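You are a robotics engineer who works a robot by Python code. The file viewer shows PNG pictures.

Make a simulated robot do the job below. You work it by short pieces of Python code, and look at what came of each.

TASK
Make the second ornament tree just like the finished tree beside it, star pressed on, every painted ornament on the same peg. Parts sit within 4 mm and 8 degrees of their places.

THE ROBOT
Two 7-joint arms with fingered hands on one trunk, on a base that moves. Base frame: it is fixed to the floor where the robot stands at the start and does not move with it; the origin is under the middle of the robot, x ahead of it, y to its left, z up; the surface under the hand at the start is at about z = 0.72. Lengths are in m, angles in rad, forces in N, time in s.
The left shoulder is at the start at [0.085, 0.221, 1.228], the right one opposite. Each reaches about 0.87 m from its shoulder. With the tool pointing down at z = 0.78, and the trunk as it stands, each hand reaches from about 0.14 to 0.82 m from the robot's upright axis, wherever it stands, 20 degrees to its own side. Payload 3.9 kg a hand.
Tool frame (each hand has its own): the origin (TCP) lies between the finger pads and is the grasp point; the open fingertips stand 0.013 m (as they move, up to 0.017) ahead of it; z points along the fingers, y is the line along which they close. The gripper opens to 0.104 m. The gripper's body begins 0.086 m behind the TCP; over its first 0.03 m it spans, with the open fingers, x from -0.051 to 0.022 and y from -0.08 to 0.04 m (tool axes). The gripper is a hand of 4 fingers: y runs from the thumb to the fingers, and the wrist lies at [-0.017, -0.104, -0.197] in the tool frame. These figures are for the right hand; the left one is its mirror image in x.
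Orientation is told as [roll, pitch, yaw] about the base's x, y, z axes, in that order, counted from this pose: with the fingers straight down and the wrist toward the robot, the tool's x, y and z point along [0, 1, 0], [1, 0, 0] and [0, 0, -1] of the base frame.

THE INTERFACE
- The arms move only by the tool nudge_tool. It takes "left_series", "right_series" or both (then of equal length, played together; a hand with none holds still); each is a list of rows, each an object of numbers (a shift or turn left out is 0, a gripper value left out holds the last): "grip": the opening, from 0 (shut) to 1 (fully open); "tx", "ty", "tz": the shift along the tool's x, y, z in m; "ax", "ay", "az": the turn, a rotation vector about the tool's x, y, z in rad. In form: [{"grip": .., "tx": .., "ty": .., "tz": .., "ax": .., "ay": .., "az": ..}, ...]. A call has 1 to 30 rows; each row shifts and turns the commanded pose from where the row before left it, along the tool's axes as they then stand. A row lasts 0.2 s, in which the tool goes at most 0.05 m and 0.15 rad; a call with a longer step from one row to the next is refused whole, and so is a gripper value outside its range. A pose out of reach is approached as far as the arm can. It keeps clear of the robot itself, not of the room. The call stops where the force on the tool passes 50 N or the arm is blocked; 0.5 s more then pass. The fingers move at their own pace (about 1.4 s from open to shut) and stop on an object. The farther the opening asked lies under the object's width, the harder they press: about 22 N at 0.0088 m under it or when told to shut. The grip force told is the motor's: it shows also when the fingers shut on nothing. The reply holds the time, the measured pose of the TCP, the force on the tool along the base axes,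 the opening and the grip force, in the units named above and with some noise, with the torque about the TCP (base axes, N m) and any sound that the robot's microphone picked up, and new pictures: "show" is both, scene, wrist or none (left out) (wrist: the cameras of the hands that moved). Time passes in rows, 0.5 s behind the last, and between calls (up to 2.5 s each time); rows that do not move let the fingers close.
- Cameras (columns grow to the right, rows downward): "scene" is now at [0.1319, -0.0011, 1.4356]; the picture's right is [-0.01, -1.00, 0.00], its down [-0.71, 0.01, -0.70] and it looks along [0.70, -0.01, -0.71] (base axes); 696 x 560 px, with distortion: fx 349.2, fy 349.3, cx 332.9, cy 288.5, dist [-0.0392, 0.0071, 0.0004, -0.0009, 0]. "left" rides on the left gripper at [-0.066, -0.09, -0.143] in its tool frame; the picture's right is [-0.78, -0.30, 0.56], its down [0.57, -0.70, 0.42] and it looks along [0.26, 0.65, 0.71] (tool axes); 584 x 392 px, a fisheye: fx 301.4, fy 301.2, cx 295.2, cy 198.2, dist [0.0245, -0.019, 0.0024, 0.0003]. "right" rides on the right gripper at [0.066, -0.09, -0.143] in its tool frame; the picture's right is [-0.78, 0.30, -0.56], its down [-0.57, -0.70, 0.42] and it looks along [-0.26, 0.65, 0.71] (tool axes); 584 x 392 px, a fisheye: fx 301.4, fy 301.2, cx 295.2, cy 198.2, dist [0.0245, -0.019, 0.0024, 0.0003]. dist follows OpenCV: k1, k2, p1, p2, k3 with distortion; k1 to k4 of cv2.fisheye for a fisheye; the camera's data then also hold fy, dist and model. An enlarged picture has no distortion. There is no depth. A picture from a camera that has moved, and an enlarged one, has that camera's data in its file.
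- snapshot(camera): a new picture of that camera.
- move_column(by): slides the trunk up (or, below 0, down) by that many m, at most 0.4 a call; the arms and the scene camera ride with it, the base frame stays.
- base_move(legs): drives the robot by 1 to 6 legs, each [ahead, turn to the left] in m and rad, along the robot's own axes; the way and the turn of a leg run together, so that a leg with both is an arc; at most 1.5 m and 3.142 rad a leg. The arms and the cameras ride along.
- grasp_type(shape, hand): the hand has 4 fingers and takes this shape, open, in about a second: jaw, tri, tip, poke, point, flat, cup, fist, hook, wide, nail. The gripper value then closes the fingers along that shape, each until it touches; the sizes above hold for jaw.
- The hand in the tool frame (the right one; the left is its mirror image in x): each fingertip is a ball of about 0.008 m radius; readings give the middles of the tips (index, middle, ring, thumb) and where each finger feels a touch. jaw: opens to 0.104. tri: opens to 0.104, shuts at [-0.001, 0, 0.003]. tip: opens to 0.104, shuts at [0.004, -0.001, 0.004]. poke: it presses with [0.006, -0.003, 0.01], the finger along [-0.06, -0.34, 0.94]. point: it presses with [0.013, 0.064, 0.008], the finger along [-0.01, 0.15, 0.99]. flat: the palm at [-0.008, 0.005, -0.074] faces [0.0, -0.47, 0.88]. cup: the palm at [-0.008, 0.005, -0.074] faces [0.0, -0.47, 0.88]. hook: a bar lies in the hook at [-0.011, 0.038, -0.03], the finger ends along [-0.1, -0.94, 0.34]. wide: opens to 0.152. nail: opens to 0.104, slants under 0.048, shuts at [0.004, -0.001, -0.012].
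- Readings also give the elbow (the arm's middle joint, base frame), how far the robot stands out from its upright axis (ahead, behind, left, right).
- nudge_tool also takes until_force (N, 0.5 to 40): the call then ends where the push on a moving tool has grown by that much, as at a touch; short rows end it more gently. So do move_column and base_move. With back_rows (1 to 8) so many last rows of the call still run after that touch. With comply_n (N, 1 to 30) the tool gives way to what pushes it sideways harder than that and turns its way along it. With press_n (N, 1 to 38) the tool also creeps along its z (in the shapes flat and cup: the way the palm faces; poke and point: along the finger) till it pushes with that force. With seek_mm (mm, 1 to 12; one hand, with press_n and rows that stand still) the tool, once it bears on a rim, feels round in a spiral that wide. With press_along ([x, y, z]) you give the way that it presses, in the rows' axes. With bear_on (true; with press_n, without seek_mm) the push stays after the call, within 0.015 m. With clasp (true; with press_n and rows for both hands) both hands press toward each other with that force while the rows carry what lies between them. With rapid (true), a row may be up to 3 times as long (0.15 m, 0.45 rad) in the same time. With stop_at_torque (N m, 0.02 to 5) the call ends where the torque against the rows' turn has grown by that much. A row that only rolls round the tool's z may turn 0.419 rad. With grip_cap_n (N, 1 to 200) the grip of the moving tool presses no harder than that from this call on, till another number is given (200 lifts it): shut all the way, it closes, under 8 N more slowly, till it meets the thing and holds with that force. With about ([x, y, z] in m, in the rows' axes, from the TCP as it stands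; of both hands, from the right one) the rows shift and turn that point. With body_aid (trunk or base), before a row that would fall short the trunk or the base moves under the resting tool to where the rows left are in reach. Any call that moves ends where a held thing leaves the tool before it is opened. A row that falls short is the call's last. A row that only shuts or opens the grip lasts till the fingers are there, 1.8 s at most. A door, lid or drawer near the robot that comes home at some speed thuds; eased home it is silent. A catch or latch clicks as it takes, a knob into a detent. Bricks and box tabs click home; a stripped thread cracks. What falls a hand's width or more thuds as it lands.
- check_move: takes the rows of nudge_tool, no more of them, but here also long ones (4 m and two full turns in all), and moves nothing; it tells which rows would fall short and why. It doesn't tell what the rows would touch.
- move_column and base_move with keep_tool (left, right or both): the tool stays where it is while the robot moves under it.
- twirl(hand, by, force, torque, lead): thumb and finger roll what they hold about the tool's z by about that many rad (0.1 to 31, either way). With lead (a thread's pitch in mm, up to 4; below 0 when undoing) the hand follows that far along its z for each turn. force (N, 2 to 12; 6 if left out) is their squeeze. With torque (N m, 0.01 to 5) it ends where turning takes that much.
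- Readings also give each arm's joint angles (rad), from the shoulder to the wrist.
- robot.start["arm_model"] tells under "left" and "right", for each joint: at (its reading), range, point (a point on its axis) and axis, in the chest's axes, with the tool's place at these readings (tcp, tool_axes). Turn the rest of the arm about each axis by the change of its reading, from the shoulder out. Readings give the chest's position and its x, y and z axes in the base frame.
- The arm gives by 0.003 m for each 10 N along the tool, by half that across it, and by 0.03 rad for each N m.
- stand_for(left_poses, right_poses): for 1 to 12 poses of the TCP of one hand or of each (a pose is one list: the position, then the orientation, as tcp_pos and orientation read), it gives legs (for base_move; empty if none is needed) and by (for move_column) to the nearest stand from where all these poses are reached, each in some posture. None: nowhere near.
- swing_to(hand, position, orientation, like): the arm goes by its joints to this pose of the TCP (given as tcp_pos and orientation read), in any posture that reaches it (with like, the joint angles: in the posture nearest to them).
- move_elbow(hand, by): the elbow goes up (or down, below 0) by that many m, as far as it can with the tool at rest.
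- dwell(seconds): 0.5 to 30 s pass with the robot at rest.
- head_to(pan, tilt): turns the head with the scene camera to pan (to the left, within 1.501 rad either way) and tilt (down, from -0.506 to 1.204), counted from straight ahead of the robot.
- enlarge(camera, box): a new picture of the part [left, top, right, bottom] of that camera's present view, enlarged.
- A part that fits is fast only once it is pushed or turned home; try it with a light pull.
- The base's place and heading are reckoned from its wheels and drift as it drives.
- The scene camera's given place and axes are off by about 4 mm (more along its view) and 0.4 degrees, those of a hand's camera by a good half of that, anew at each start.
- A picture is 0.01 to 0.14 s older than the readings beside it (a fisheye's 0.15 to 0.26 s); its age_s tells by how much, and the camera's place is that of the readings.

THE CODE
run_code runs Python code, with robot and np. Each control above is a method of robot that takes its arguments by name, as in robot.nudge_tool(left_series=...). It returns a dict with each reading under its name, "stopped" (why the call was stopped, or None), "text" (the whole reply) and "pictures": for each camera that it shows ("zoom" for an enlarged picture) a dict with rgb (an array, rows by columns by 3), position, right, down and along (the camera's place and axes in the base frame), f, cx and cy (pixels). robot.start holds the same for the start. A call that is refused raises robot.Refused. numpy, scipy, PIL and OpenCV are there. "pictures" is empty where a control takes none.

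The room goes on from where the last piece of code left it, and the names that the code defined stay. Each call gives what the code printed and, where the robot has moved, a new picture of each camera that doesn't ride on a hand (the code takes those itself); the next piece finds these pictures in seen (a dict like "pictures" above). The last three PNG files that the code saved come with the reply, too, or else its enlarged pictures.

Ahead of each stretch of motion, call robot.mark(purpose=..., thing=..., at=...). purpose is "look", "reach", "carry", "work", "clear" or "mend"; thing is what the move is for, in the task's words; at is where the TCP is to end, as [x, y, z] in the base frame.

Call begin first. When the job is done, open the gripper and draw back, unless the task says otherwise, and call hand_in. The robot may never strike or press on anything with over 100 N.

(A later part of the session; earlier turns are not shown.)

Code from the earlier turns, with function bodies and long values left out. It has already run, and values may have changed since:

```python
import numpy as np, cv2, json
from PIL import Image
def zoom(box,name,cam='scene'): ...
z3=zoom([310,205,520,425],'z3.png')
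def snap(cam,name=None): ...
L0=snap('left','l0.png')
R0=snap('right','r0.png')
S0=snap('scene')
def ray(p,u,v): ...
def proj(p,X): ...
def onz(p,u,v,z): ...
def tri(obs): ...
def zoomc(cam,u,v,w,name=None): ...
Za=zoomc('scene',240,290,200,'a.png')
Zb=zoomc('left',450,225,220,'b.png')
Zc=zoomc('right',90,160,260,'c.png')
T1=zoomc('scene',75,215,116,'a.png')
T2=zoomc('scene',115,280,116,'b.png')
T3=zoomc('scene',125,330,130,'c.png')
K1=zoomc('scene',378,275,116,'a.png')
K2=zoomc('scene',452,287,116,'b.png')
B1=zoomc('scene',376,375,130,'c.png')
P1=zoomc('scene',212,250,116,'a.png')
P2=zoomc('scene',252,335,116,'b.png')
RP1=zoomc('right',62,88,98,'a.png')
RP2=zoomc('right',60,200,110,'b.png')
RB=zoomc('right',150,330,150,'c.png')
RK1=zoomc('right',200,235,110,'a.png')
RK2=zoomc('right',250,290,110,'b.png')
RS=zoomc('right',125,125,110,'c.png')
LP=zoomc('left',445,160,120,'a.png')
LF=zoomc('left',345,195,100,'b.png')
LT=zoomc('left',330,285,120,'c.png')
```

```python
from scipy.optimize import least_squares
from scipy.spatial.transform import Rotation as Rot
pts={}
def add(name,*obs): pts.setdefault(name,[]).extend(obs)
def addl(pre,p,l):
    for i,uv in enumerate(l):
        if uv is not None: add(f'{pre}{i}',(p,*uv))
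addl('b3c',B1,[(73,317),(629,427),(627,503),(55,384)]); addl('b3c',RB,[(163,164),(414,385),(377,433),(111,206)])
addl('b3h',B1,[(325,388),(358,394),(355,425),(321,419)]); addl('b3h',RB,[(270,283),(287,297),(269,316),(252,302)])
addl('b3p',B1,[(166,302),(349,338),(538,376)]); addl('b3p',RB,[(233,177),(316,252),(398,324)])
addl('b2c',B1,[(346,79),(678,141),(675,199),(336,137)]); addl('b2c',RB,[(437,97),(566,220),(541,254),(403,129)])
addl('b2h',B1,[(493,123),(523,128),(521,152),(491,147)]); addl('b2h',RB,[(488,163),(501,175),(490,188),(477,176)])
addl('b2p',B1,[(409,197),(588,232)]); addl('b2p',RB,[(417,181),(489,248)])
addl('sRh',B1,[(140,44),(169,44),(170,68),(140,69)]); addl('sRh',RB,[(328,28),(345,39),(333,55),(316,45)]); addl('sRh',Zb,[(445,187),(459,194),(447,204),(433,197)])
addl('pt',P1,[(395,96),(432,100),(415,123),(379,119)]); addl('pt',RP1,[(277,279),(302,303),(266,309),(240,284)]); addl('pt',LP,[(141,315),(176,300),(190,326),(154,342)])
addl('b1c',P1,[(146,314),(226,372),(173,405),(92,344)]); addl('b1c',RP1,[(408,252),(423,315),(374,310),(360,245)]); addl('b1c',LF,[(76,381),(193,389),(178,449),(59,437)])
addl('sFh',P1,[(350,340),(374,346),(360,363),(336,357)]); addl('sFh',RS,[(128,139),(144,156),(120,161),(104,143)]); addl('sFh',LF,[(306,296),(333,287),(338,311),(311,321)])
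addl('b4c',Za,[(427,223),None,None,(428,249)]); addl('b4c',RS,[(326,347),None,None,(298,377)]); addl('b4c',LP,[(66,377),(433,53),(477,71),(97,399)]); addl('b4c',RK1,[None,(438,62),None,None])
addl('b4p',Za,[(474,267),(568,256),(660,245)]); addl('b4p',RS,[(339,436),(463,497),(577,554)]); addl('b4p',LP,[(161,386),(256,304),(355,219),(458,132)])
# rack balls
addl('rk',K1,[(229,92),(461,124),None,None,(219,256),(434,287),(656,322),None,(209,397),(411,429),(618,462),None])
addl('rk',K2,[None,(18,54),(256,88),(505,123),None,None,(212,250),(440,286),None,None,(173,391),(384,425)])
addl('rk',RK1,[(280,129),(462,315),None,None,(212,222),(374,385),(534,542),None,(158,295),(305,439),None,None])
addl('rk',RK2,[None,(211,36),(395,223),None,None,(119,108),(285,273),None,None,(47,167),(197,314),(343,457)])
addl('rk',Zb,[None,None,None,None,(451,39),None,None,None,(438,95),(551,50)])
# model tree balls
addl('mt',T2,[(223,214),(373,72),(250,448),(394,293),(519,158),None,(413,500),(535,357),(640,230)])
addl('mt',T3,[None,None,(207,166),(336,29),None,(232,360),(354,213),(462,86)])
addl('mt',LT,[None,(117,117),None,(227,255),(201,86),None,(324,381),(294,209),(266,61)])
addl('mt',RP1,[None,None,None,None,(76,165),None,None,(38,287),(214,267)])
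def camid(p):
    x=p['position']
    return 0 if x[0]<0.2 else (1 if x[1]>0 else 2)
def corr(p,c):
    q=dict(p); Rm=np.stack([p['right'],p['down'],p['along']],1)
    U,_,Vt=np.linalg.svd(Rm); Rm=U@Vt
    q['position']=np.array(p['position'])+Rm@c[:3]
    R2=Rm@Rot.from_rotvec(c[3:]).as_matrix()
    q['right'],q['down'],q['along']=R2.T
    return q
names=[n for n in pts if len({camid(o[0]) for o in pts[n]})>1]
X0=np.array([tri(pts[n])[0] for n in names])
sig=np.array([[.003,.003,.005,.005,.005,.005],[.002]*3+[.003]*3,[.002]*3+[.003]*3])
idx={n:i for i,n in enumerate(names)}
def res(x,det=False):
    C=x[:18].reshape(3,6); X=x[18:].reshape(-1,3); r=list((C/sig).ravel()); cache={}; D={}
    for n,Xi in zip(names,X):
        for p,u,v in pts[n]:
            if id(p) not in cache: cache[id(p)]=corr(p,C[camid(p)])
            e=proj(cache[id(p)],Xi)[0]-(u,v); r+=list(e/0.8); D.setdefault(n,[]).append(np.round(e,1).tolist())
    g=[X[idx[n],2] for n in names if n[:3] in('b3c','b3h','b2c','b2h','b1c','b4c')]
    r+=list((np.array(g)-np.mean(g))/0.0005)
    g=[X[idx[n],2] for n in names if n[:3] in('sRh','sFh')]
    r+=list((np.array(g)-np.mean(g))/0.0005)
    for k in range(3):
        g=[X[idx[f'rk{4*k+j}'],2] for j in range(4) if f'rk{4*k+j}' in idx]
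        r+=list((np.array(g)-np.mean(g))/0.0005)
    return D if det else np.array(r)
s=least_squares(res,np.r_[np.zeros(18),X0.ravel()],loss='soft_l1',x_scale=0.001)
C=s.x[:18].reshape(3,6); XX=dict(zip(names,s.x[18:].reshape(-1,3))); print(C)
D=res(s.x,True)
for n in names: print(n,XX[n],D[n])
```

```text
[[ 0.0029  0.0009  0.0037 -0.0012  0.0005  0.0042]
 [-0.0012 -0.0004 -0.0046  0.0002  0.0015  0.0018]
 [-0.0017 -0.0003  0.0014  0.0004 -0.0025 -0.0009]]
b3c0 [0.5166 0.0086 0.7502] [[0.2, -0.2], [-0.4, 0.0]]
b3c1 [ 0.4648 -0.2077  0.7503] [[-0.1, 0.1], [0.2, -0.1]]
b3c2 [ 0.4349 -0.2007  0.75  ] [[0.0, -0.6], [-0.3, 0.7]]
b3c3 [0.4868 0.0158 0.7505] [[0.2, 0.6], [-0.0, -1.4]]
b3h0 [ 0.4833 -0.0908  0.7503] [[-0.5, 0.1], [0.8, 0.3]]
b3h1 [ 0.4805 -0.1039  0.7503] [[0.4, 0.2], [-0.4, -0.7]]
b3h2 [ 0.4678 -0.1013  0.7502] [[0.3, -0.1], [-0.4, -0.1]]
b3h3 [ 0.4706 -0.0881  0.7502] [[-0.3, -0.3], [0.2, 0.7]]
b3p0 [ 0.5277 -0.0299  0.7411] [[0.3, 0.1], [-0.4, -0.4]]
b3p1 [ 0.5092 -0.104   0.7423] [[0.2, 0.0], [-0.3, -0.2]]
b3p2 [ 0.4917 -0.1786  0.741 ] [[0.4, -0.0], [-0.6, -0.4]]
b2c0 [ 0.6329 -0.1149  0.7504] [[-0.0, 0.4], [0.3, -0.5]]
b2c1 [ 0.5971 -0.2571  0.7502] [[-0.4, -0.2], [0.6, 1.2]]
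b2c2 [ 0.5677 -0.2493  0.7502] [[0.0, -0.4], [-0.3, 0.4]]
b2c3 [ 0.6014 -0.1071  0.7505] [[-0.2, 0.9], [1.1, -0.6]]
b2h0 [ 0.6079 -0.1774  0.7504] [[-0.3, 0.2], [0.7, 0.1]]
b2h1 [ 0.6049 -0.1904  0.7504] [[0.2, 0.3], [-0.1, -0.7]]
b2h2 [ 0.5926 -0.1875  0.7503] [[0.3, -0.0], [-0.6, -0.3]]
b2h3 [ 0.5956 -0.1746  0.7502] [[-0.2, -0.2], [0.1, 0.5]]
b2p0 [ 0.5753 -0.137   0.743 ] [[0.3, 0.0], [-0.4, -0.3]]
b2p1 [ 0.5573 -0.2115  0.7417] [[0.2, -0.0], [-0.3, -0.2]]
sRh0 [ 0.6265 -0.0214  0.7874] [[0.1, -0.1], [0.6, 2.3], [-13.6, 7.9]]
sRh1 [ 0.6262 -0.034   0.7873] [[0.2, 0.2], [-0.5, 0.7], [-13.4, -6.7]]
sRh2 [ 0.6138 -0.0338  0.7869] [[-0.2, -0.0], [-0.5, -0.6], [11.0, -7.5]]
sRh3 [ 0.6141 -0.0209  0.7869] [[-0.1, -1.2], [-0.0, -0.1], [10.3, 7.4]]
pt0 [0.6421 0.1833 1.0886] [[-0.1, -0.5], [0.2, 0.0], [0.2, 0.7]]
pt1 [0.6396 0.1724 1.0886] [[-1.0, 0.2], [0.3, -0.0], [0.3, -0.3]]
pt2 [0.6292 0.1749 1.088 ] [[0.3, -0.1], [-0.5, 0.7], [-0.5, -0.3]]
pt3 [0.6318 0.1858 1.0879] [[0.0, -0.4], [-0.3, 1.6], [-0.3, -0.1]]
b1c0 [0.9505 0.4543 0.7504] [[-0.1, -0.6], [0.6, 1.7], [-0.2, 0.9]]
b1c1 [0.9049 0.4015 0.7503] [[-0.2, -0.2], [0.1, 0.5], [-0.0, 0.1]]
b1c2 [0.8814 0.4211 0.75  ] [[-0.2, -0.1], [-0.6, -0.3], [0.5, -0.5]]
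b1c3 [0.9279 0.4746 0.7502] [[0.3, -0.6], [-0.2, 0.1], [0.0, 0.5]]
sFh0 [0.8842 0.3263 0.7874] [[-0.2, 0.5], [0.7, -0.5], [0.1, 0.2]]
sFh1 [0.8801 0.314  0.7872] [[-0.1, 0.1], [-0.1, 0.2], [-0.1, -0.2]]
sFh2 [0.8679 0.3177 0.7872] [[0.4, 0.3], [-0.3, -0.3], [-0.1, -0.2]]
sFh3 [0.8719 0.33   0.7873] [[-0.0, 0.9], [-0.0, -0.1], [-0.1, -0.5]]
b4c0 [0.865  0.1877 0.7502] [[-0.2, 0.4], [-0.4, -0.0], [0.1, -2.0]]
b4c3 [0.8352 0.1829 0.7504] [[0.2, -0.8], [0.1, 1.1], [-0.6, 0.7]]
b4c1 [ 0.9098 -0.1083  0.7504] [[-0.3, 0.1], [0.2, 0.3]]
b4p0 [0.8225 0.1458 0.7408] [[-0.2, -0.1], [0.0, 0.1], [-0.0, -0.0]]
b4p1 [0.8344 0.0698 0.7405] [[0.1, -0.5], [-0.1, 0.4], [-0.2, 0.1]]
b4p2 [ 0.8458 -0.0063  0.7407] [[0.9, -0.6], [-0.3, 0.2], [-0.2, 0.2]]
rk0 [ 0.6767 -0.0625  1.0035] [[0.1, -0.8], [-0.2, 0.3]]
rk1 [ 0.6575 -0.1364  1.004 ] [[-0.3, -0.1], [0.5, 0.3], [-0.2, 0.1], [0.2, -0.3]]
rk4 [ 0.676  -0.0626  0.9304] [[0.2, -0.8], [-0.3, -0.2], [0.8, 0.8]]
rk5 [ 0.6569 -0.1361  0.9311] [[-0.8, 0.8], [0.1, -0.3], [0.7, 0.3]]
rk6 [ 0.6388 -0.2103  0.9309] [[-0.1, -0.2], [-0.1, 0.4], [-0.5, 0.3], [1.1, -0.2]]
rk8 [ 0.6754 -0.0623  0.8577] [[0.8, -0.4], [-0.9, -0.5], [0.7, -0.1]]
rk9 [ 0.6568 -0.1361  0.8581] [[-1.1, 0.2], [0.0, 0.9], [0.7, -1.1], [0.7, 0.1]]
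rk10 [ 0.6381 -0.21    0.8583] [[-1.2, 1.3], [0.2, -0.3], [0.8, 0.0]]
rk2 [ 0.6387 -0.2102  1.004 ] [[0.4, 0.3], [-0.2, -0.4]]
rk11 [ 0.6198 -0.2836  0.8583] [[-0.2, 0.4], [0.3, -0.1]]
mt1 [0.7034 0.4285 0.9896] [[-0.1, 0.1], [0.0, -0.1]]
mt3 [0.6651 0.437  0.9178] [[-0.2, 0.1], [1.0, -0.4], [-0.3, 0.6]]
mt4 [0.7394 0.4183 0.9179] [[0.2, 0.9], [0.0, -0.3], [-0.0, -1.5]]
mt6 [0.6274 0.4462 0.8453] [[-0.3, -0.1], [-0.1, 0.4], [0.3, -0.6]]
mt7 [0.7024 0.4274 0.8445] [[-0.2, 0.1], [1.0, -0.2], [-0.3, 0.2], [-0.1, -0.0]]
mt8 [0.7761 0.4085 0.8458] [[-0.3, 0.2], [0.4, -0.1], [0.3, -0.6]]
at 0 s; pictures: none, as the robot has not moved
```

```python
for i in range(4): pts[f'sRh{i}']=[o for o in pts[f'sRh{i}'] if o[0] is not Zb]
addl('sRh',Zb,[(433,197),(445,187),(459,194),(447,204)])
s=least_squares(res,s.x,loss='soft_l1',x_scale=0.001)
C=s.x[:18].reshape(3,6); XX=dict(zip(names,s.x[18:].reshape(-1,3))); print(C)
def cc(p): return corr(p,C[camid(p)])
def circ(P):
    P=np.array(P)[:,:2]; A=np.c_[2*P,np.ones(len(P))]; b=(P**2).sum(1); x=np.linalg.lstsq(A,b,rcond=None)[0]
    r=np.sqrt(x[2]+x[0]**2+x[1]**2); return x[:2],r,np.std(np.linalg.norm(P-x[:2],axis=1))
# pole foot corners
print('foot',tri([(cc(P2),356,267),(cc(RP2),345,284)]))
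e1=[(380,75),(500,101),(585,190),(597,250),(540,375),(420,456),(320,476),(200,458),(110,380),(93,310),(130,200),(220,122)]
e2=[(340,140),(450,162),(530,230),(545,280),(500,365),(400,420),(310,431),(200,413),(110,350),(94,300),(130,215),(230,155)]
for z in (0.776,0.779,0.782):
    print(z,circ([onz(cc(P2),u,v,z) for u,v in e1]),circ([onz(cc(RP2),u,v,z) for u,v in e2]))
# model base
e3=[(520,82),(600,120),(623,180),(605,250),(540,325),(440,382),(340,404),(290,407)]
e4=[(330,142),(410,170),(480,250),(501,350),(480,450),(430,515),(390,538)]
for z in (0.779,):
    print(z,circ([onz(cc(T3),u,v,z) for u,v in e3]),circ([onz(cc(LT),u,v,z) for u,v in e4]))
# table: bottom corners of branch 3, branch 2
for (u,v),n in (((57,405),'b3c3'),((620,521),'b3c2'),((334,157),'b2c3'),((669,220),'b2c2')):
    o,d=ray(cc(B1),u,v); t=np.dot(XX[n][:2]-o[:2],d[:2])/np.dot(d[:2],d[:2]); print(n,o+t*d)
for n in ('pt0','pt1','pt2','pt3'): print(n,XX[n])
def yaw(a,b): d=b-a; return np.degrees(np.arctan2(d[1],d[0])),np.linalg.norm(d[:2])
print(yaw(XX['pt3'],XX['pt0']),yaw(XX['pt2'],XX['pt1']),yaw(XX['pt1'],XX['pt0']),yaw(XX['pt2'],XX['pt3']))
print('model',yaw(XX['mt6'],XX['mt8']),'rack',yaw(XX['rk11'],XX['rk8']))
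print('b3',yaw(XX['b3c1'],XX['b3c0']),'b2',yaw(XX['b2c1'],XX['b2c0']),'b1',yaw(XX['b1c1'],XX['b1c0']),'b4',yaw(XX['b4c1'],XX['b4c0']))
```

```text
[[ 0.0029  0.0011  0.0038 -0.0006  0.0004  0.0043]
 [-0.0011 -0.0004 -0.0045  0.0006  0.001   0.0019]
 [-0.0017 -0.0003  0.0014  0.0008 -0.0024 -0.0007]]
foot (array([0.629 , 0.1747, 0.7823]), [0.3, 0.3])
0.776 (array([0.6372, 0.1799]), np.float64(0.09810774654183631), np.float64(0.0003715226144794167)) (array([0.6359, 0.1803]), np.float64(0.09850152868644016), np.float64(0.0005836299692713285))
0.779 (array([0.6349, 0.1791]), np.float64(0.09765918828031064), np.float64(0.00036982397656404374)) (array([0.635 , 0.1791]), np.float64(0.09801182227730423), np.float64(0.0005807284169773937))
0.782 (array([0.6326, 0.1782]), np.float64(0.09721063001878436), np.float64(0.0003681253386486728)) (array([0.6341, 0.1779]), np.float64(0.09752211586816915), np.float64(0.0005778268646834758))
0.779 (array([0.673 , 0.4688]), np.float64(0.09740295309029975), np.float64(0.0005543114233826625)) (array([0.6733, 0.4708]), np.float64(0.0977176775764892), np.float64(0.000829173771322335))
b3c3 [0.4871 0.0156 0.7335]
b3c2 [ 0.435  -0.2009  0.7343]
b2c3 [ 0.6016 -0.1074  0.736 ]
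b2c2 [ 0.5675 -0.2499  0.7342]
pt0 [0.6423 0.1834 1.0888]
pt1 [0.6398 0.1725 1.0887]
pt2 [0.6294 0.175  1.0881]
pt3 [0.6319 0.186  1.088 ]
(np.float64(-13.80906617936444), np.float64(0.010695130361540633)) (np.float64(-13.692568889651112), np.float64(0.010715732415748571)) (np.float64(77.09295735948834), np.float64(0.011205778997434223)) (np.float64(76.9861950144953), np.float64(0.011227259675361813))
model (np.float64(-14.270254219071676), np.float64(0.15330904822950286)) rack (np.float64(75.8719847362527), np.float64(0.22825677866533056))
b3 (np.float64(76.51734841371234), np.float64(0.2223270965148702)) b2 (np.float64(75.85563919164181), np.float64(0.14665369817896)) b1 (np.float64(49.18814172629619), np.float64(0.06978303591505589)) b4 (np.float64(98.60102637862603), np.float64(0.29938890837533066))
at 0 s; pictures: none, as the robot has not moved
```

```python
TH=np.radians(-13.9); O=np.array([0.6358,0.1792,0.])
EX=np.array([np.cos(TH),np.sin(TH),0]); EY=np.array([-np.sin(TH),np.cos(TH),0]); EZ=np.array([0,0,1.])
def T2B(a,b,z): return O+a*EX+b*EY+z*EZ
def B2T(P): P=np.array(P)-O; return np.stack([P@EX,P@EY,P[...,2]],-1)
def rect(p,org,du,dv,w,h):
    uu,vv=np.meshgrid(np.arange(w),np.arange(h)); P=org+uu[...,None]*du+vv[...,None]*dv
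    uv=proj(p,P.reshape(-1,3)).reshape(h,w,2).astype(np.float32)
    return cv2.remap(p['rgb'],uv[...,0],uv[...,1],cv2.INTER_CUBIC)
ims=[]
for p in (S0,L0,R0):
    im=rect(cc(p),T2B(0.5,0.6,0.733),-EY*0.0015,-EX*0.0015,800,700).copy()
    for a in np.arange(-0.5,0.51,0.1):
        v=int(round((0.5-a)/0.0015)); cv2.line(im,(0,v),(799,v),(255,255,255),1); cv2.putText(im,f'{a:.1f}',(2,v-2),0,0.4,(255,255,0))
    for b in np.arange(-0.6,0.61,0.1):
        u=int(round((0.6-b)/0.0015)); cv2.line(im,(u,0),(u,699),(255,255,255),1); cv2.putText(im,f'{b:.1f}',(u+2,12),0,0.4,(255,255,0))
    ims.append(im)
Image.fromarray(ims[0]).save('a.png')
c2=T2B(0,0,0.780); c1=np.array([0.673,0.4695,0.78])
a=rect(cc(P2),c2+0.1*EX+0.1*EY,-EY*0.0005,-EX*0.0005,400,400)
b=rect(cc(LT),c1+0.1*EY-0.1*EX,EX*0.0005,-EY*0.0005,400,400)
c=rect(cc(T3),c1+0.1*EY-0.1*EX,EX*0.0005,-EY*0.0005,400,400)
def enh(a):
    g=cv2.cvtColor(a,cv2.COLOR_RGB2GRAY).astype(float); g=cv2.GaussianBlur(g,(0,0),1.5); m=cv2.GaussianBlur(g,(0,0),20)
    return np.clip(128+ (g/(m+1)-1)*1500,0,255).astype(np.uint8)
Image.fromarray(np.vstack([np.hstack([a,b,c]),np.hstack([enh(a),enh(b),enh(c)])[...,None].repeat(3,2)])).save('b.png')
RBase=zoomc('right',60,350,130,'c.png')
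```

```text
at 0 s; pictures: a.png, b.png, c.png
```

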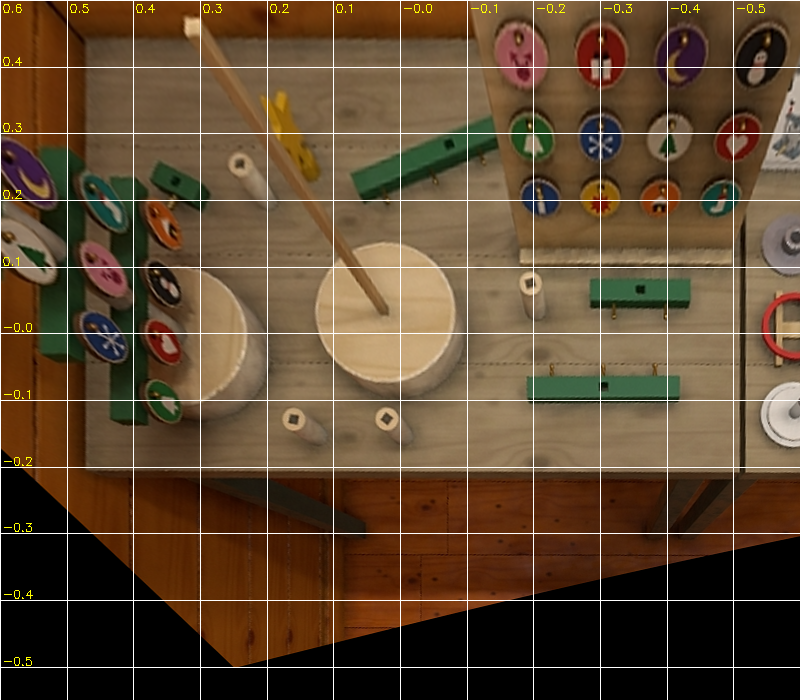

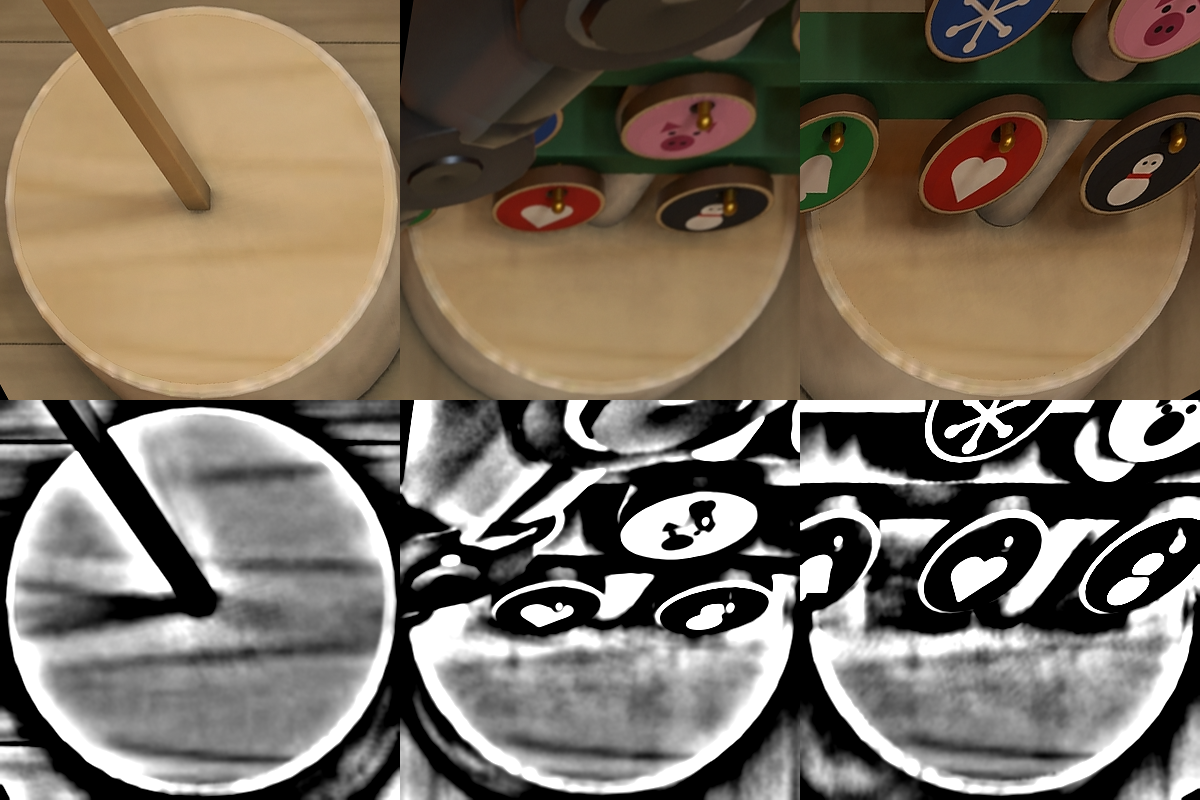

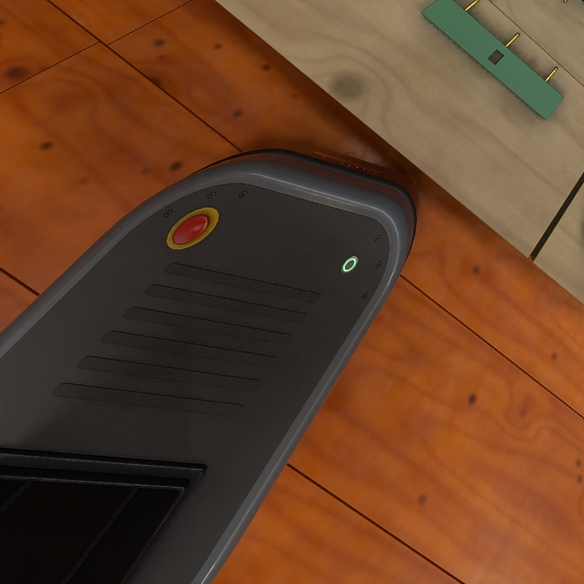

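```python
p=cc(RBase)
for z in (0.1,0.2,0.3):
    print(z,[onz(p,u,v,z)[:2] for u,v in ((250,152),(350,165),(412,205),(400,270),(215,580),(100,230),(0,325),(205,467))])
s0=cc(S0)
print('legs on floor',[B2T(onz(s0,u,v,0)) for u,v in ((168,467),(172,457),(392,525),(410,532),(420,530),(438,538))])
print('wall-floor',[B2T(onz(s0,u,v,0)) for u,v in ((60,545),(160,450))])
print('robot in table frame',B2T([0,0,0]))
for n in ('rk0','rk1','rk2','rk4','rk5','rk6','rk8','rk9','rk10','rk11','mt1','mt3','mt6','mt7','mt8'): print(n,B2T(XX[n]))
# disc front face: fit circle in vertical plane from two views
def onplane(p,u,v,a):
    o,d=ray(p,u,v); t=(a-(o-O)@EX)/(d@EX); return B2T(o+t*d)
pigS=[(228,64),(285,87),(305,130),(285,168),(235,183),(180,164),(157,120),(180,78)]
pigR=[(240,71),(290,92),(330,140),(344,185),(320,209),(270,190),(228,140),(215,95)]
for a in (0.104,0.108,0.112,0.116):
    print(a,circ([onplane(cc(K1),u,v,a)[1:] for u,v in pigS]),circ([onplane(cc(RK1),u,v,a)[1:] for u,v in pigR]))
print('board corners',B2T(tri([(cc(z3),157,55),(cc(Zc),533,343)])[0]),B2T(tri([(cc(K1),111,527),(cc(RK1),62,281)])[0]), B2T(tri([(cc(z3),148,301),(cc(RK1),21,317)])[0]))
print('board TR',onplane(cc(K2),660,52,0.125))
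print('star tips',[B2T(tri([(cc(RS),*a),(cc(LF),*b)])[0]) for a,b in (((279,154),(399,116)),((205,200),(415,228)),((340,178),(396,84)))])
```

```text
0.1 [array([0.2001, 0.1652]), array([ 0.2231, -0.0027]), array([ 0.194 , -0.1622]), array([ 0.1041, -0.2161]), array([-0.2143, -0.2246]), array([0.0706, 0.2528]), array([-0.0313,  0.2523]), array([-0.1271, -0.116 ])]
0.2 [array([0.2204, 0.1474]), array([ 0.2416, -0.0073]), array([ 0.2148, -0.1544]), array([ 0.1319, -0.2041]), array([-0.1616, -0.2119]), array([0.101 , 0.2282]), array([0.0071, 0.2277]), array([-0.0812, -0.1118])]
0.3 [array([0.2407, 0.1297]), array([ 0.2601, -0.012 ]), array([ 0.2355, -0.1466]), array([ 0.1597, -0.1921]), array([-0.1089, -0.1992]), array([0.1314, 0.2035]), array([0.0455, 0.2031]), array([-0.0353, -0.1076])]
legs on floor [array([-0.1615,  0.4246,  0.    ]), array([-0.1241,  0.429 ,  0.    ]), array([-0.1572, -0.441 ,  0.    ]), array([-0.1647, -0.5042,  0.    ]), array([-0.1514, -0.5376,  0.    ]), array([-0.1619, -0.5994,  0.    ])]
wall-floor [array([-0.4777,  0.6527,  0.    ]), array([-0.1112,  0.4903,  0.    ])]
robot in table frame [-0.5741 -0.3267  0.    ]
rk0 [ 0.0979 -0.2247  1.0036]
rk1 [ 0.097  -0.301   1.0041]
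rk2 [ 0.0965 -0.3771  1.0042]
rk4 [ 0.0973 -0.2249  0.9305]
rk5 [ 0.0964 -0.3008  0.9313]
rk6 [ 0.0966 -0.3772  0.931 ]
rk8 [ 0.0968 -0.2247  0.8578]
rk9 [ 0.0964 -0.3008  0.8582]
rk10 [ 0.096  -0.3771  0.8584]
rk11 [ 0.0959 -0.4529  0.8584]
mt1 [0.0059 0.2584 0.9898]
mt3 [-0.0332  0.2575  0.9179]
mt6 [-0.0719  0.2575  0.8454]
mt7 [0.0053 0.2572 0.8447]
mt8 [0.0814 0.2565 0.8461]
0.104 (array([-0.225 ,  0.9844]), np.float64(0.025484931891528926), np.float64(0.00046092677843570154)) (array([-0.2252,  0.9867]), np.float64(0.02552436438653454), np.float64(0.0003822575610569848))
0.108 (array([-0.2245,  0.9811]), np.float64(0.025671170843292613), np.float64(0.0004642951421581748)) (array([-0.2242,  0.9795]), np.float64(0.025995284149778548), np.float64(0.0003893101417762704))
0.112 (array([-0.2239,  0.9778]), np.float64(0.02585740979502128), np.float64(0.0004676635058806372)) (array([-0.2233,  0.9722]), np.float64(0.02646620391297851), np.float64(0.00039636272249562646))
0.116 (array([-0.2234,  0.9746]), np.float64(0.026043648746788144), np.float64(0.0004710318696031153)) (array([-0.2223,  0.965 ]), np.float64(0.026937123676243895), np.float64(0.00040341530321497007))
board corners [ 0.1159 -0.1847  1.0263] [ 0.1173 -0.183   0.7455] [ 0.0961 -0.1841  0.7421]
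board TR [ 0.125  -0.4987  1.0182]
star tips [array([0.2346, 0.1281, 0.8423]), array([0.2063, 0.1443, 0.8007]), array([0.2817, 0.1333, 0.8025])]
at 0 s; pictures: none, as the robot has not moved
```

```python
A1=zoomc('scene',358,249,50,'a.png'); A2=zoomc('right',193,204,50,'b.png'); A3=zoomc('scene',90,234,50,'c.png')
```

```text
at 0 s; pictures: a.png, b.png, c.png
```

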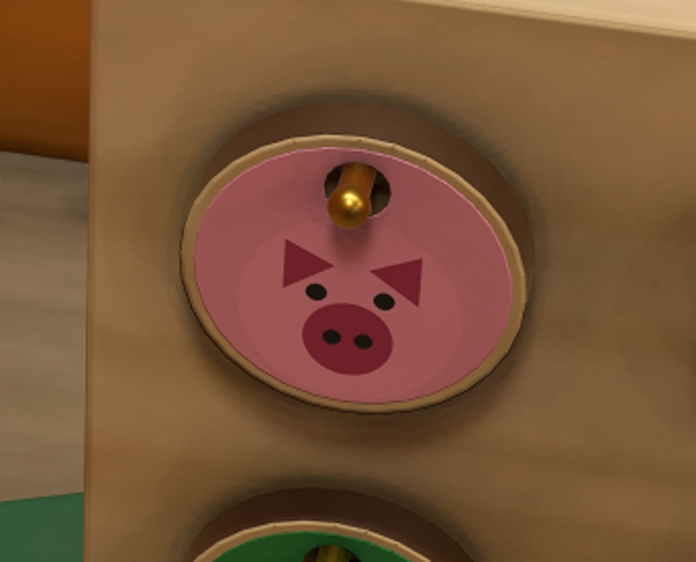

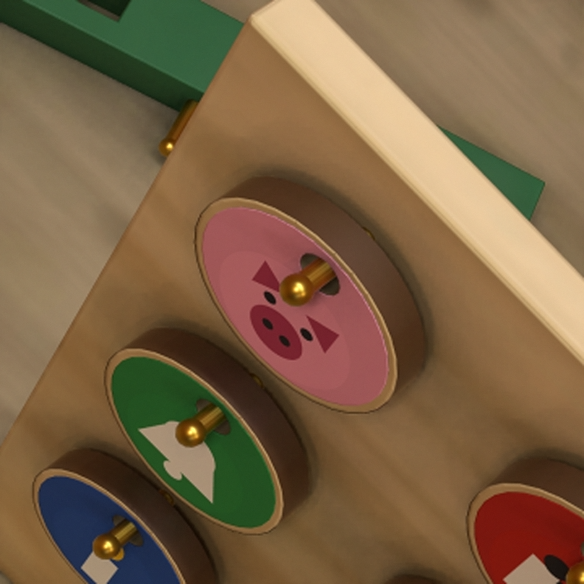

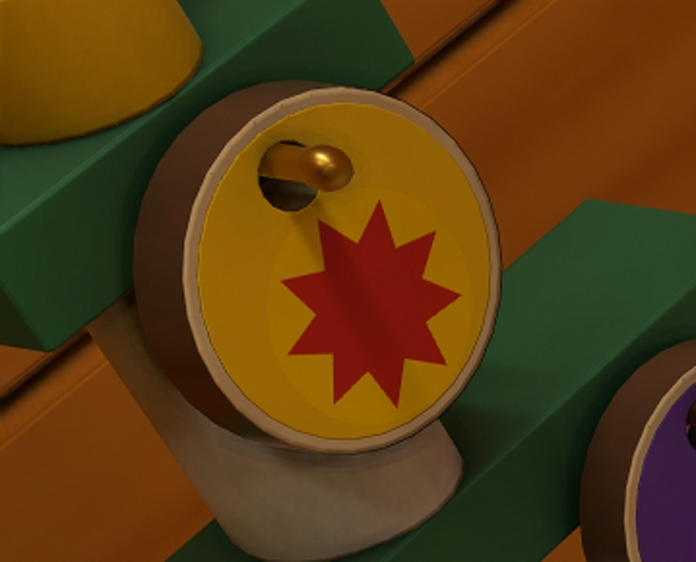

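```python
a1=cc(A1);a2=cc(A2)
print('ball',B2T(tri([(a1,349,208),(a2,297,290)])[0]))
for n,a,b in (('eyeL',(316,292),(270,298)),('eyeR',(384,302),(307,335)),('nosL',(331,337),(267,325)),('nosR',(363,342),(284,341)),('earL',(286,239),(265,259)),('earR',(422,259),(320,315)),('hole',(357,190),(320,274))):
    X,e=tri([(a1,*a),(a2,*b)]); print(n,B2T(X),e)
fr1=[(340,134),(440,156),(505,215),(526,290),(490,370),(380,413),(270,388),(195,315),(183,250),(230,170)]
fr2=[(235,197),(290,215),(350,270),(390,335),(397,380),(355,412),(290,385),(230,325),(197,260),(200,215)]
bk1=[(300,104),(350,97),(420,110),(480,148),(520,200)]
bk2=[(262,176),(320,197),(370,238),(410,295),(427,345)]
for a in (0.105,0.106,0.107,0.108):
    print(a,circ([onplane(a1,u,v,a)[1:] for u,v in fr1]),circ([onplane(a2,u,v,a)[1:] for u,v in fr2]))
cen=circ([onplane(a1,u,v,0.1065)[1:] for u,v in fr1])[0]
for a in (0.113,0.115,0.117,0.119):
    print(a,[round(np.linalg.norm(onplane(a1,u,v,a)[1:]-cen),4) for u,v in bk1],[round(np.linalg.norm(onplane(a2,u,v,a)[1:]-cen),4) for u,v in bk2])
print('hole',circ([onplane(a1,u,v,0.1065)[1:] for u,v in ((324,188),(332,169),(378,168),(391,190),(380,213))]))
print('ball dia',np.linalg.norm(onplane(a1,328,208,0.097)-onplane(a1,371,208,0.097)),'peg',np.linalg.norm(onplane(a1,343,178,0.104)-onplane(a1,376,180,0.104)))
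print('board TL',B2T(tri([(cc(z3),157,55),(a2,249,20)])[0]), 'board bottom',B2T(tri([(cc(K1),112,528),(cc(RK1),63,282)])[0]))
# board left-front vertical edge: intersect planes from two cameras
def plane(p,a,b):
    o,d1=ray(p,*a);_,d2=ray(p,*b);n=np.cross(d1,d2);return o,n/np.linalg.norm(n)
o1,n1=plane(cc(K1),(118,0),(111,527)); o2,n2=plane(a2,(249,20),(0,445))
for z in (0.75,0.9,1.02):
    xy=np.linalg.solve([n1[:2],n2[:2]],[n1@o1-n1[2]*z,n2@o2-n2[2]*z]); print(B2T([*xy,z]))
o1,n1=plane(cc(K2),(400,17),(655,52)); o2,n2=plane(a2,(260,32),(584,365))
for b in (-0.2,-0.4):
    A=np.array([n1,n2,EY]); print('top edge',B2T(np.linalg.solve(A,[n1@o1,n2@o2,EY@O+b])))
```

```text
ball [ 0.0989 -0.2244  1.0011]
eyeL [ 0.1055 -0.2194  0.9795] [0.1, 0.1]
eyeR [ 0.1056 -0.2295  0.9794] [0.2, 0.2]
nosL [ 0.1051 -0.2222  0.9719] [0.2, 0.2]
nosR [ 0.1054 -0.2268  0.9715] [0.1, 0.1]
earL [ 0.1059 -0.2143  0.9883] [0.1, 0.1]
earR [ 0.1056 -0.2319  0.9886] [2.6, 2.6]
hole [ 0.106  -0.2244  0.9989] [0.1, 0.1]
0.105 (array([-0.2248,  0.9839]), np.float64(0.025612329665891907), np.float64(0.00043905185046742064)) (array([-0.2246,  0.9849]), np.float64(0.02542010921443474), np.float64(0.00020323321789673154))
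0.106 (array([-0.2247,  0.983 ]), np.float64(0.025659036821660132), np.float64(0.00043985251418876396)) (array([-0.2244,  0.9831]), np.float64(0.025536819960220922), np.float64(0.0002041663177600495))
0.107 (array([-0.2245,  0.9822]), np.float64(0.025705743977479344), np.float64(0.00044065317791008586)) (array([-0.2242,  0.9813]), np.float64(0.025653530706056644), np.float64(0.00020509941762344395))
0.108 (array([-0.2244,  0.9814]), np.float64(0.025752451133271667), np.float64(0.00044145384163143996)) (array([-0.2239,  0.9795]), np.float64(0.02577024145188523), np.float64(0.00020603251748679705))
0.113 [np.float64(0.0268), np.float64(0.0274), np.float64(0.0275), np.float64(0.0267), np.float64(0.026)] [np.float64(0.0264), np.float64(0.0265), np.float64(0.0268), np.float64(0.0268), np.float64(0.0271)]
0.115 [np.float64(0.0255), np.float64(0.0259), np.float64(0.026), np.float64(0.0254), np.float64(0.0251)] [np.float64(0.0253), np.float64(0.0237), np.float64(0.0235), np.float64(0.0239), np.float64(0.0253)]
0.117 [np.float64(0.0243), np.float64(0.0244), np.float64(0.0244), np.float64(0.024), np.float64(0.0242)] [np.float64(0.0246), np.float64(0.0212), np.float64(0.0202), np.float64(0.0211), np.float64(0.0238)]
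0.119 [np.float64(0.023), np.float64(0.023), np.float64(0.0229), np.float64(0.0228), np.float64(0.0235)] [np.float64(0.0244), np.float64(0.0189), np.float64(0.0169), np.float64(0.0184), np.float64(0.0227)]
hole (array([-0.2244,  0.9986]), np.float64(0.0049651306687862485), np.float64(8.849025119048542e-05))
ball dia 0.006217226875665522 peg 0.004771790784118045
board TL [ 0.1173 -0.1841  1.0253] board bottom [ 0.1177 -0.1834  0.7445]
[ 0.1141 -0.1835  0.75  ]
[ 0.1177 -0.1827  0.9   ]
[ 0.1205 -0.1821  1.02  ]
top edge [ 0.1172 -0.2     1.0254]
top edge [ 0.117  -0.4     1.0243]
at 0 s; pictures: none, as the robot has not moved
```

```python
AM=robot.start['arm_model']
def fk(h,q):
    m=AM[h]; Rr=np.eye(3); t=np.zeros(3); P=[];A=[]
    for i in range(7):
        a=np.array(m['axis'][i]); a=a/np.linalg.norm(a); p=np.array(m['point'][i])
        P.append(Rr@p+t); A.append(Rr@a)
        th=q[i]-m['at'][i]; Kx=np.array([[0,-a[2],a[1]],[a[2],0,-a[0]],[-a[1],a[0],0]])
        Ri=np.eye(3)+np.sin(th)*Kx+(1-np.cos(th))*Kx@Kx
        t=Rr@(p-Ri@p)+t; Rr=Rr@Ri
    return Rr@np.array(m['tcp'])+t, Rr@np.array(m['tool_axes']).T, np.array(P), np.array(A)
R00=np.array([[0,1,0],[1,0,0],[0,0,-1.]]).T
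def ori2R(o): return Rot.from_euler('xyz',o).as_matrix()@R00
def R2ori(Rm): return Rot.from_matrix(Rm@R00.T).as_euler('xyz')
st=robot.start
im=S0['rgb'].copy()
ch=np.array(st['chest position'])
for h in ('left','right'):
    p,Rm,P,A=fk(h,st[h+'_joint angles']); print(h,p+ch,P+ch)
    print(np.linalg.norm(P[3]-P[1]),np.linalg.norm(P[5]-P[3]))
    for t in np.linspace(0,1,6):
        c=P[5]*(1-t)+P[3]*t+ch
        if (c-S0['position'])@S0['along']<0.06: continue
        v=c-S0['position']; v/=np.linalg.norm(v); e1=np.cross(v,EZ); e1/=np.linalg.norm(e1); e2=np.cross(v,e1)
        ring=np.array([c+0.04*(np.cos(a)*e1+np.sin(a)*e2) for a in np.linspace(0,6.283,40)])
        uv=proj(s0,ring)
        if np.abs(uv).max()<2000: cv2.polylines(im,[uv.astype(np.int32)],True,(0,255,0),1)
    for f in st[h+'_fingertips']:
        c=np.array(st[h+'_tcp_pos'])+ori2R(st[h+'_orientation'])@np.array(f); uv=proj(s0,c)[0]
        cv2.circle(im,tuple(int(x) for x in uv),int(349*0.008/((c-S0['position'])@S0['along'])),(0,255,255),1)
Image.fromarray(im).save('a.png')
H1=zoomc('scene',450,100,240,'b.png'); H2=zoomc('right',330,260,300,'c.png')
```

```text
left [0.5263 0.3026 1.2566] [[0.0711 0.153  1.2224]
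 [0.0856 0.2207 1.2282]
 [0.1249 0.296  1.2106]
 [0.2377 0.4655 1.1898]
 [0.3014 0.4169 1.2697]
 [0.4214 0.3196 1.453 ]
 [0.4546 0.3195 1.4092]]
0.2907116934808508 0.3525764393504348
right [ 0.5499 -0.1298  1.2388] [[ 0.0711 -0.1541  1.2224]
 [ 0.0916 -0.218   1.2406]
 [ 0.1409 -0.2871  1.2583]
 [ 0.2767 -0.4306  1.3114]
 [ 0.3333 -0.3398  1.3478]
 [ 0.4456 -0.1468  1.4354]
 [ 0.4787 -0.1467  1.3915]]
0.29065259137470484 0.3528100080303753
at 0 s; pictures: a.png, b.png, c.png
```

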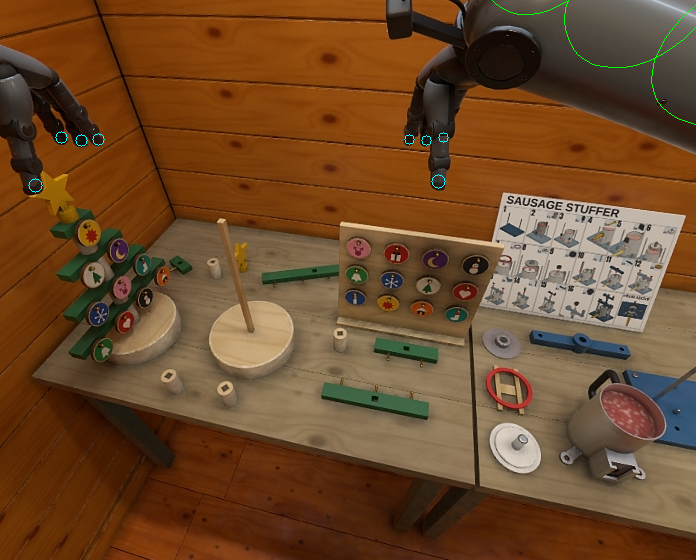

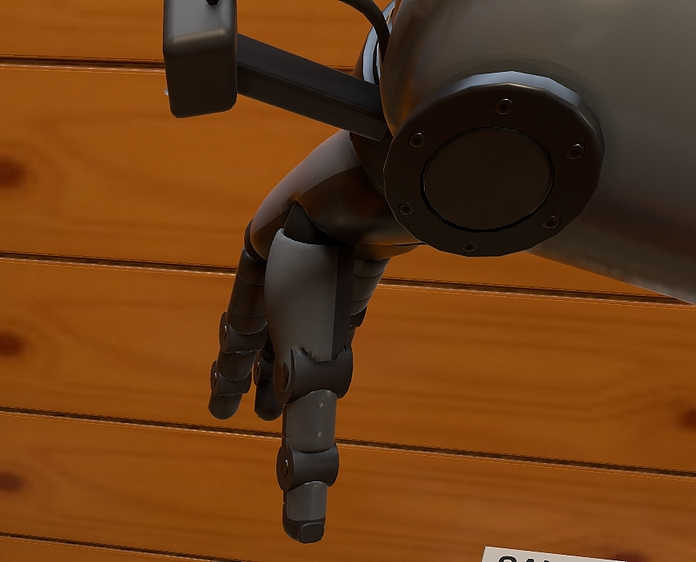

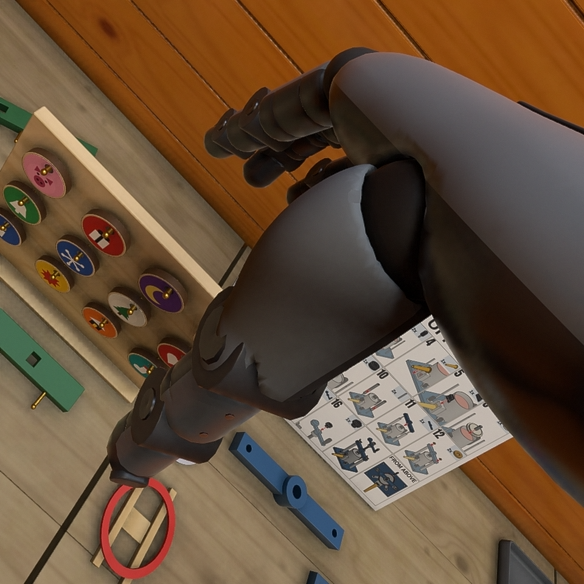

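```python
def linedist(o,d,p,a):
    n=np.cross(d,a); return abs((o-p)@n)/np.linalg.norm(n)
p,Rm,P,A=fk('right',st['right_joint angles']); P=P+ch
for uv in ((545,92),(600,113),(650,132),(694,149)):
    o,d=ray(s0,*uv); print(uv,linedist(o,d,P[4],A[4]))
def closest(p1,a1,p2,a2):
    t=np.linalg.lstsq(np.c_[a1,-a2],p2-p1,rcond=None)[0]; return p1+t[0]*a1,p2+t[1]*a2,t
for i in range(6):
    c1,c2,t=closest(P[i],A[i],P[i+1],A[i+1]); print(i,c1,c2,t,np.linalg.norm(c1-c2))
o,d=ray(s0,503,57); print('disc',closest(P[5],A[5],o,d))
print('finished star',B2T(onplane(cc(T1),160,25,-0.033)*0+0) if 0 else '')
def onplaneY(p,u,v,b):
    o,d=ray(p,u,v); t=(b-(o-O)@EY)/(d@EY); return B2T(o+t*d)
t1=cc(T1)
for n,uv in (('tipR',(308,48)),('tipLR',(352,204)),('tipLL',(236,285)),('tipL',(105,178)),('in1',(271,203)),('in2',(291,136)),('in3',(236,86)),('in4',(200,194))): print(n,onplaneY(t1,*uv,0.2915-0.005))
for n,uv in (('b1 top near front',(284,380)),('b1 bot near front',(314,424)),('b1 top far front',(444,255)),('b1 bot far front',(469,300))): print(n,onplaneY(t1,*uv,0.2915-0.0155))
rs=cc(RS); lf=cc(LF); p1=cc(P1)
for n,obs in (('top front',[(rs,288,168),(p1,509,244)]),('near tip front',[(rs,216,214),(lf,439,223)]),('far tip front',[(rs,349,192),(p1,561,244),(lf,419,76)]),('far low front',[(rs,318,244),(p1,561,334)]),('near low front',[(rs,241,260),(p1,512,393),(lf,474,239)])):
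    X,e=tri(obs); print(n,B2T(X),e)
```

```text
(545, 92) 0.03284156318651856
(600, 113) 0.03291589751837876
(650, 132) 0.03278082811186297
(694, 149) 0.03273681048187891
0 [ 0.0711 -0.2176  1.242 ] [ 0.0916 -0.218   1.2406] [ 0.0664 -0.    ] 0.020560992559660905
1 [ 0.0916 -0.218   1.2406] [ 0.0916 -0.218   1.2406] [-0.     -0.0867] 1.1863479835524082e-05
2 [ 0.256  -0.4484  1.2996] [ 0.2767 -0.4306  1.3114] [ 0.2024 -0.    ] 0.029699278868887617
3 [ 0.2767 -0.4306  1.3114] [ 0.302  -0.4412  1.3228] [-0.     -0.1091] 0.02974339312801074
4 [ 0.3998 -0.1242  1.401 ] [ 0.3998 -0.1242  1.401 ] [ 0.2318 -0.0616] 3.1842211969633446e-05
5 [ 0.4456 -0.1468  1.4354] [ 0.4456 -0.1468  1.4354] [-0.    -0.055] 1.1162592586086332e-05
disc (array([ 0.3754, -0.1121,  1.3826]), array([ 0.3759, -0.1112,  1.3827]), array([-0.0944,  0.2694]))
finished star 
tipR [0.0053 0.2865 1.1425]
tipLR [-0.0097  0.2865  1.0971]
tipLL [-0.057   0.2865  1.0974]
tipL [-0.0711  0.2865  1.1418]
in1 [-0.0329  0.2865  1.1112]
in2 [-0.0153  0.2865  1.124 ]
in3 [-0.0219  0.2865  1.1441]
in4 [-0.0503  0.2865  1.1245]
b1 top near front [-0.0685  0.276   1.0722]
b1 bot near front [-0.0686  0.276   1.0555]
b1 top far front [0.0015 0.276  1.0727]
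b1 bot far front [0.001  0.276  1.0555]
top front [0.2403 0.1267 0.8325] [0.1, 0.1]
near tip front [0.2048 0.1343 0.8   ] [0.0, 0.0]
far tip front [0.2789 0.1223 0.8036] [0.4, 0.2, 0.4]
far low front [0.2647 0.1256 0.7571] [0.1, 0.1]
near low front [0.2179 0.1308 0.7579] [0.2, 0.4, 0.3]
at 0 s; pictures: none, as the robot has not moved
```

```python
import time
RT=np.stack([EX,EY,EZ],1)   # table axes in base
def Rz(a): return Rot.from_euler('z',a).as_matrix()
def toolR(h,psi,phi=0.):
    # table frame; y closes along heading psi; phi lifts the index side
    s=1 if h=='right' else -1
    return Rz(np.radians(psi))@R00@Rot.from_euler('y',-s*np.radians(phi)*-1).as_matrix()
print(toolR('right',0,35),toolR('left',0,35))
LIM={h:np.array(AM[h]['range']) for h in AM}
def jac(h,q):
    p,Rm,P,A=fk(h,q); return p,Rm,np.vstack([np.cross(A,p-P).T,A.T])
def ik(h,q0,p,Rm,it=60,qn=None,gain=0.):
    q=np.array(q0,float); lo,hi=LIM[h].T
    for k in range(it):
        pc,Rc,J=jac(h,q); e=np.r_[p-pc,0.3*Rot.from_matrix(Rm@Rc.T).as_rotvec()]; J[3:]*=0.3
        n=np.linalg.norm(e)
        if n<2e-5 and (qn is None or k>5): break
        Jp=J.T@np.linalg.inv(J@J.T+(1e-5+0.02*n*n*10)*np.eye(6)); dq=Jp@e
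        if qn is not None and k<it-15: dq+=(np.eye(7)-Jp@J)@(qn-q)*gain
        m=np.abs(dq).max(); dq*=min(1,0.4/max(m,1e-9)); q=np.clip(q+dq,lo+0.02,hi-0.02)
    return q,n
# hand spheres (right), open by w
def hand_sph(h,w=0.06,tips=True):
    S=[(-0.017,-0.0714,-0.1526,0.036),(-0.014,-0.045,-0.125,0.036),(-0.013,-0.015,-0.10,0.034),(0.070,-0.098,-0.152,0.026),(0.035,-0.085,-0.15,0.012)]
    for x in (0.012,-0.012,-0.037):
        S+=[(x,0.025,-0.075,0.014),(x,0.03+w*0.25,-0.045,0.012)]
        if tips: S+=[(x*0.9,0.02+w*0.42,-0.018,0.011)]
    S+=[(0,-0.035,-0.075,0.018),(0,-0.025-w*0.25,-0.045,0.014)]
    if tips: S+=[(0,-0.018-w*0.42,-0.018,0.011)]
    S=np.array(S)
    if h=='left': S[:,0]*=-1
    return S
def arm_sph(h,q,w=0.06):
    p,Rm,P,A=fk(h,q); Wp=P[4]+0.2318*A[4]*np.sign((P[5]-P[4])@A[4]); out=[]
    E0=P[2]+((P[3]-P[2])@A[2])*A[2]
    for a,b,r,n in ((P[1],E0,0.048,5),(P[3]-0.03*A[3],P[3]+0.03*A[3],0.05,3),(P[3],P[4],0.045,3),(P[4],Wp,0.036,9),(Wp,P[5],0.038,3)):
        for t in np.linspace(0,1,n): out.append([*(a*(1-t)+b*t),r])
    S=hand_sph(h,w); S[:,:3]=p+S[:,:3]@Rm.T
    return np.vstack([out,S])
def box(c,hs,yaw=0): return ('b',np.array(c,float),np.array(hs,float),np.radians(yaw))
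def cyl(x,y,z0,z1,r): return ('c',np.array([x,y,(z0+z1)/2]),np.array([r,(z1-z0)/2]),0)
def sd(o,P):
    d=P-o[1]
    if o[0]=='b':
        if o[3]: d=d@Rz(o[3])
        e=np.abs(d)-o[2]
    else: e=np.stack([np.hypot(d[:,0],d[:,1])-o[2][0],np.abs(d[:,2])-o[2][1]],1)
    return np.linalg.norm(np.maximum(e,0),axis=1)+np.minimum(e.max(1),0)
ZT=0.7333; ZB=0.7825; HL=[0.1495,0.111,0.0735,0.035]
OB={'table':box((0.118,-0.5,ZT-0.05),(0.323,0.97,0.05)),'wallL':box((0,0.6,1),(2,0.11,1)),'wallB':box((0.56,0,1),(0.1,2,1)),
'rack':box((0.115,-0.34,0.88),(0.019,0.158,0.147)),'rackfoot':box((0.155,-0.34,0.74),(0.06,0.158,0.007)),
'base':cyl(0,0,ZT,ZB,0.098),'pole':box((0,0,0.935),(0.006,0.006,0.154)),'mbase':cyl(-0.033,0.2915,ZT,ZB,0.098),'mpole':cyl(-0.033,0.2915,ZB,1.1,0.015),'mstar':box((-0.033,0.2915,1.133),(0.039,0.006,0.038)),
'poster':box((0.27,-0.75,0.88),(0.05,0.24,0.15)),'pot':cyl(-0.08,-0.72,ZT,0.9,0.1)}
for k in range(4):
    zt=ZB+0.0725*(k+1)
    OB[f'mb{k}']=box((-0.033,0.2915,zt-0.0085),(HL[k],0.0155,0.0085)); OB[f'mo{k}']=box((-0.033,0.266,zt-0.026),(HL[k]-0.01,0.012,0.026))
def stack(n,orn=False):
    o={}
    for i in range(n):
        k=i//2
        if i==8: o['star']=box((0,0,1.122),(0.014,0.039,0.05))
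        elif i%2==0: o[f's{k}']=cyl(0,0,ZB+0.0725*k,ZB+0.0725*k+0.0555,0.015)
        else: o[f'b{k}']=box((-0.011,0,ZB+0.0725*(k+1)-0.0085),(0.0265,HL[k],0.0085))
    return o
def clear(h,q,stand,obs,w=0.06,skip=(),handtoo=True):
    S=arm_sph(h,q,w); Rs=Rz(stand[2]); P=S[:,:3]@Rs.T+np.array([stand[0],stand[1],stand[3]])
    best=(9,'',0)
    n=len(S) if handtoo else 28
    for k,o in obs.items():
        if k in skip: continue
        d=(sd(o,P)-S[:,3])[:n]; i=int(d.argmin())
        if d[i]<best[0]: best=(round(float(d[i]),3),k,i)
    return best
def selfclear(h,q):
    S=arm_sph(h,q)[3:]; 
    return min((sd(box((-0.03,0,-0.12),(0.14,0.15,0.2)),S[:,:3])-S[:,3]).min(),(np.linalg.norm(S[:,:3]-[0.05,0,0.22],axis=1)-S[:,3]-0.11).min())
def toChest(stand,p,Rm):
    Rs=Rz(stand[2]); return Rs.T@(np.array(p)-[stand[0],stand[1],stand[3]]),Rs.T@Rm
rng=np.random.default_rng(0)
def family(h,stand,p,Rm,q0=None,step=0.12):
    pc,Rc=toChest(stand,p,Rm); q0=np.array(AM[h]['at']) if q0 is None else q0
    q,e=ik(h,q0,pc,Rc,100)
    tries=0
    while e>1e-3 and tries<6:
        q,e=ik(h,q0+rng.normal(0,0.6,7),pc,Rc,80); tries+=1
    if e>1e-3: return []
    out=[q]; lo,hi=LIM[h].T
    for sgn in (1,-1):
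        qq=q.copy(); prev=None
        for k in range(30):
            n=np.linalg.svd(jac(h,qq)[2])[2][-1]
            n=n*sgn*np.sign(n[2]+1e-9) if prev is None else n*np.sign(n@prev)
            prev=n; q2,e=ik(h,qq+step*n,pc,Rc,10)
            if e>3e-4 or np.linalg.norm(q2-qq)<step*0.5: break
            qq=q2; out.append(qq) if sgn>0 else out.insert(0,qq)
    return out
for n in XX:
    if n[:3] in('b1c','b2c','b3c','b4c','sRh','sFh','b4p'): print(n,B2T(XX[n]))
```

```text
[[ 0.      1.      0.    ]
 [ 0.8192  0.      0.5736]
 [ 0.5736  0.     -0.8192]] [[ 0.      1.      0.    ]
 [ 0.8192  0.     -0.5736]
 [-0.5736  0.     -0.8192]]
b3c0 [-0.0745 -0.1941  0.7503]
b3c1 [-0.0729 -0.4164  0.7505]
b3c2 [-0.1035 -0.4168  0.7502]
b3c3 [-0.1052 -0.1943  0.7507]
b2c0 [ 0.0681 -0.286   0.7506]
b2c1 [ 0.0675 -0.4326  0.7504]
b2c2 [ 0.037  -0.4321  0.7503]
b2c3 [ 0.0356 -0.286   0.7507]
sRh0 [ 0.0391 -0.1967  0.7878]
sRh1 [ 0.0425 -0.2089  0.7874]
sRh2 [ 0.0298 -0.2122  0.7876]
sRh3 [ 0.0265 -0.1998  0.7877]
b1c0 [0.2398 0.343  0.7506]
b1c1 [0.2082 0.2808 0.7505]
b1c2 [0.1807 0.2942 0.7502]
b1c3 [0.213  0.3573 0.7504]
sFh0 [0.206  0.2027 0.7877]
sFh1 [0.205  0.1897 0.7876]
sFh2 [0.1923 0.1904 0.7876]
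sFh3 [0.1931 0.2033 0.7877]
b4c0 [0.2208 0.0636 0.7504]
b4c3 [0.1931 0.0518 0.7506]
b4c1 [ 0.3354 -0.213   0.7505]
b4p0 [0.1897 0.0127 0.7409]
b4p1 [ 0.2195 -0.0581  0.7405]
b4p2 [ 0.2489 -0.1293  0.7406]
at 0 s; pictures: none, as the robot has not moved
```

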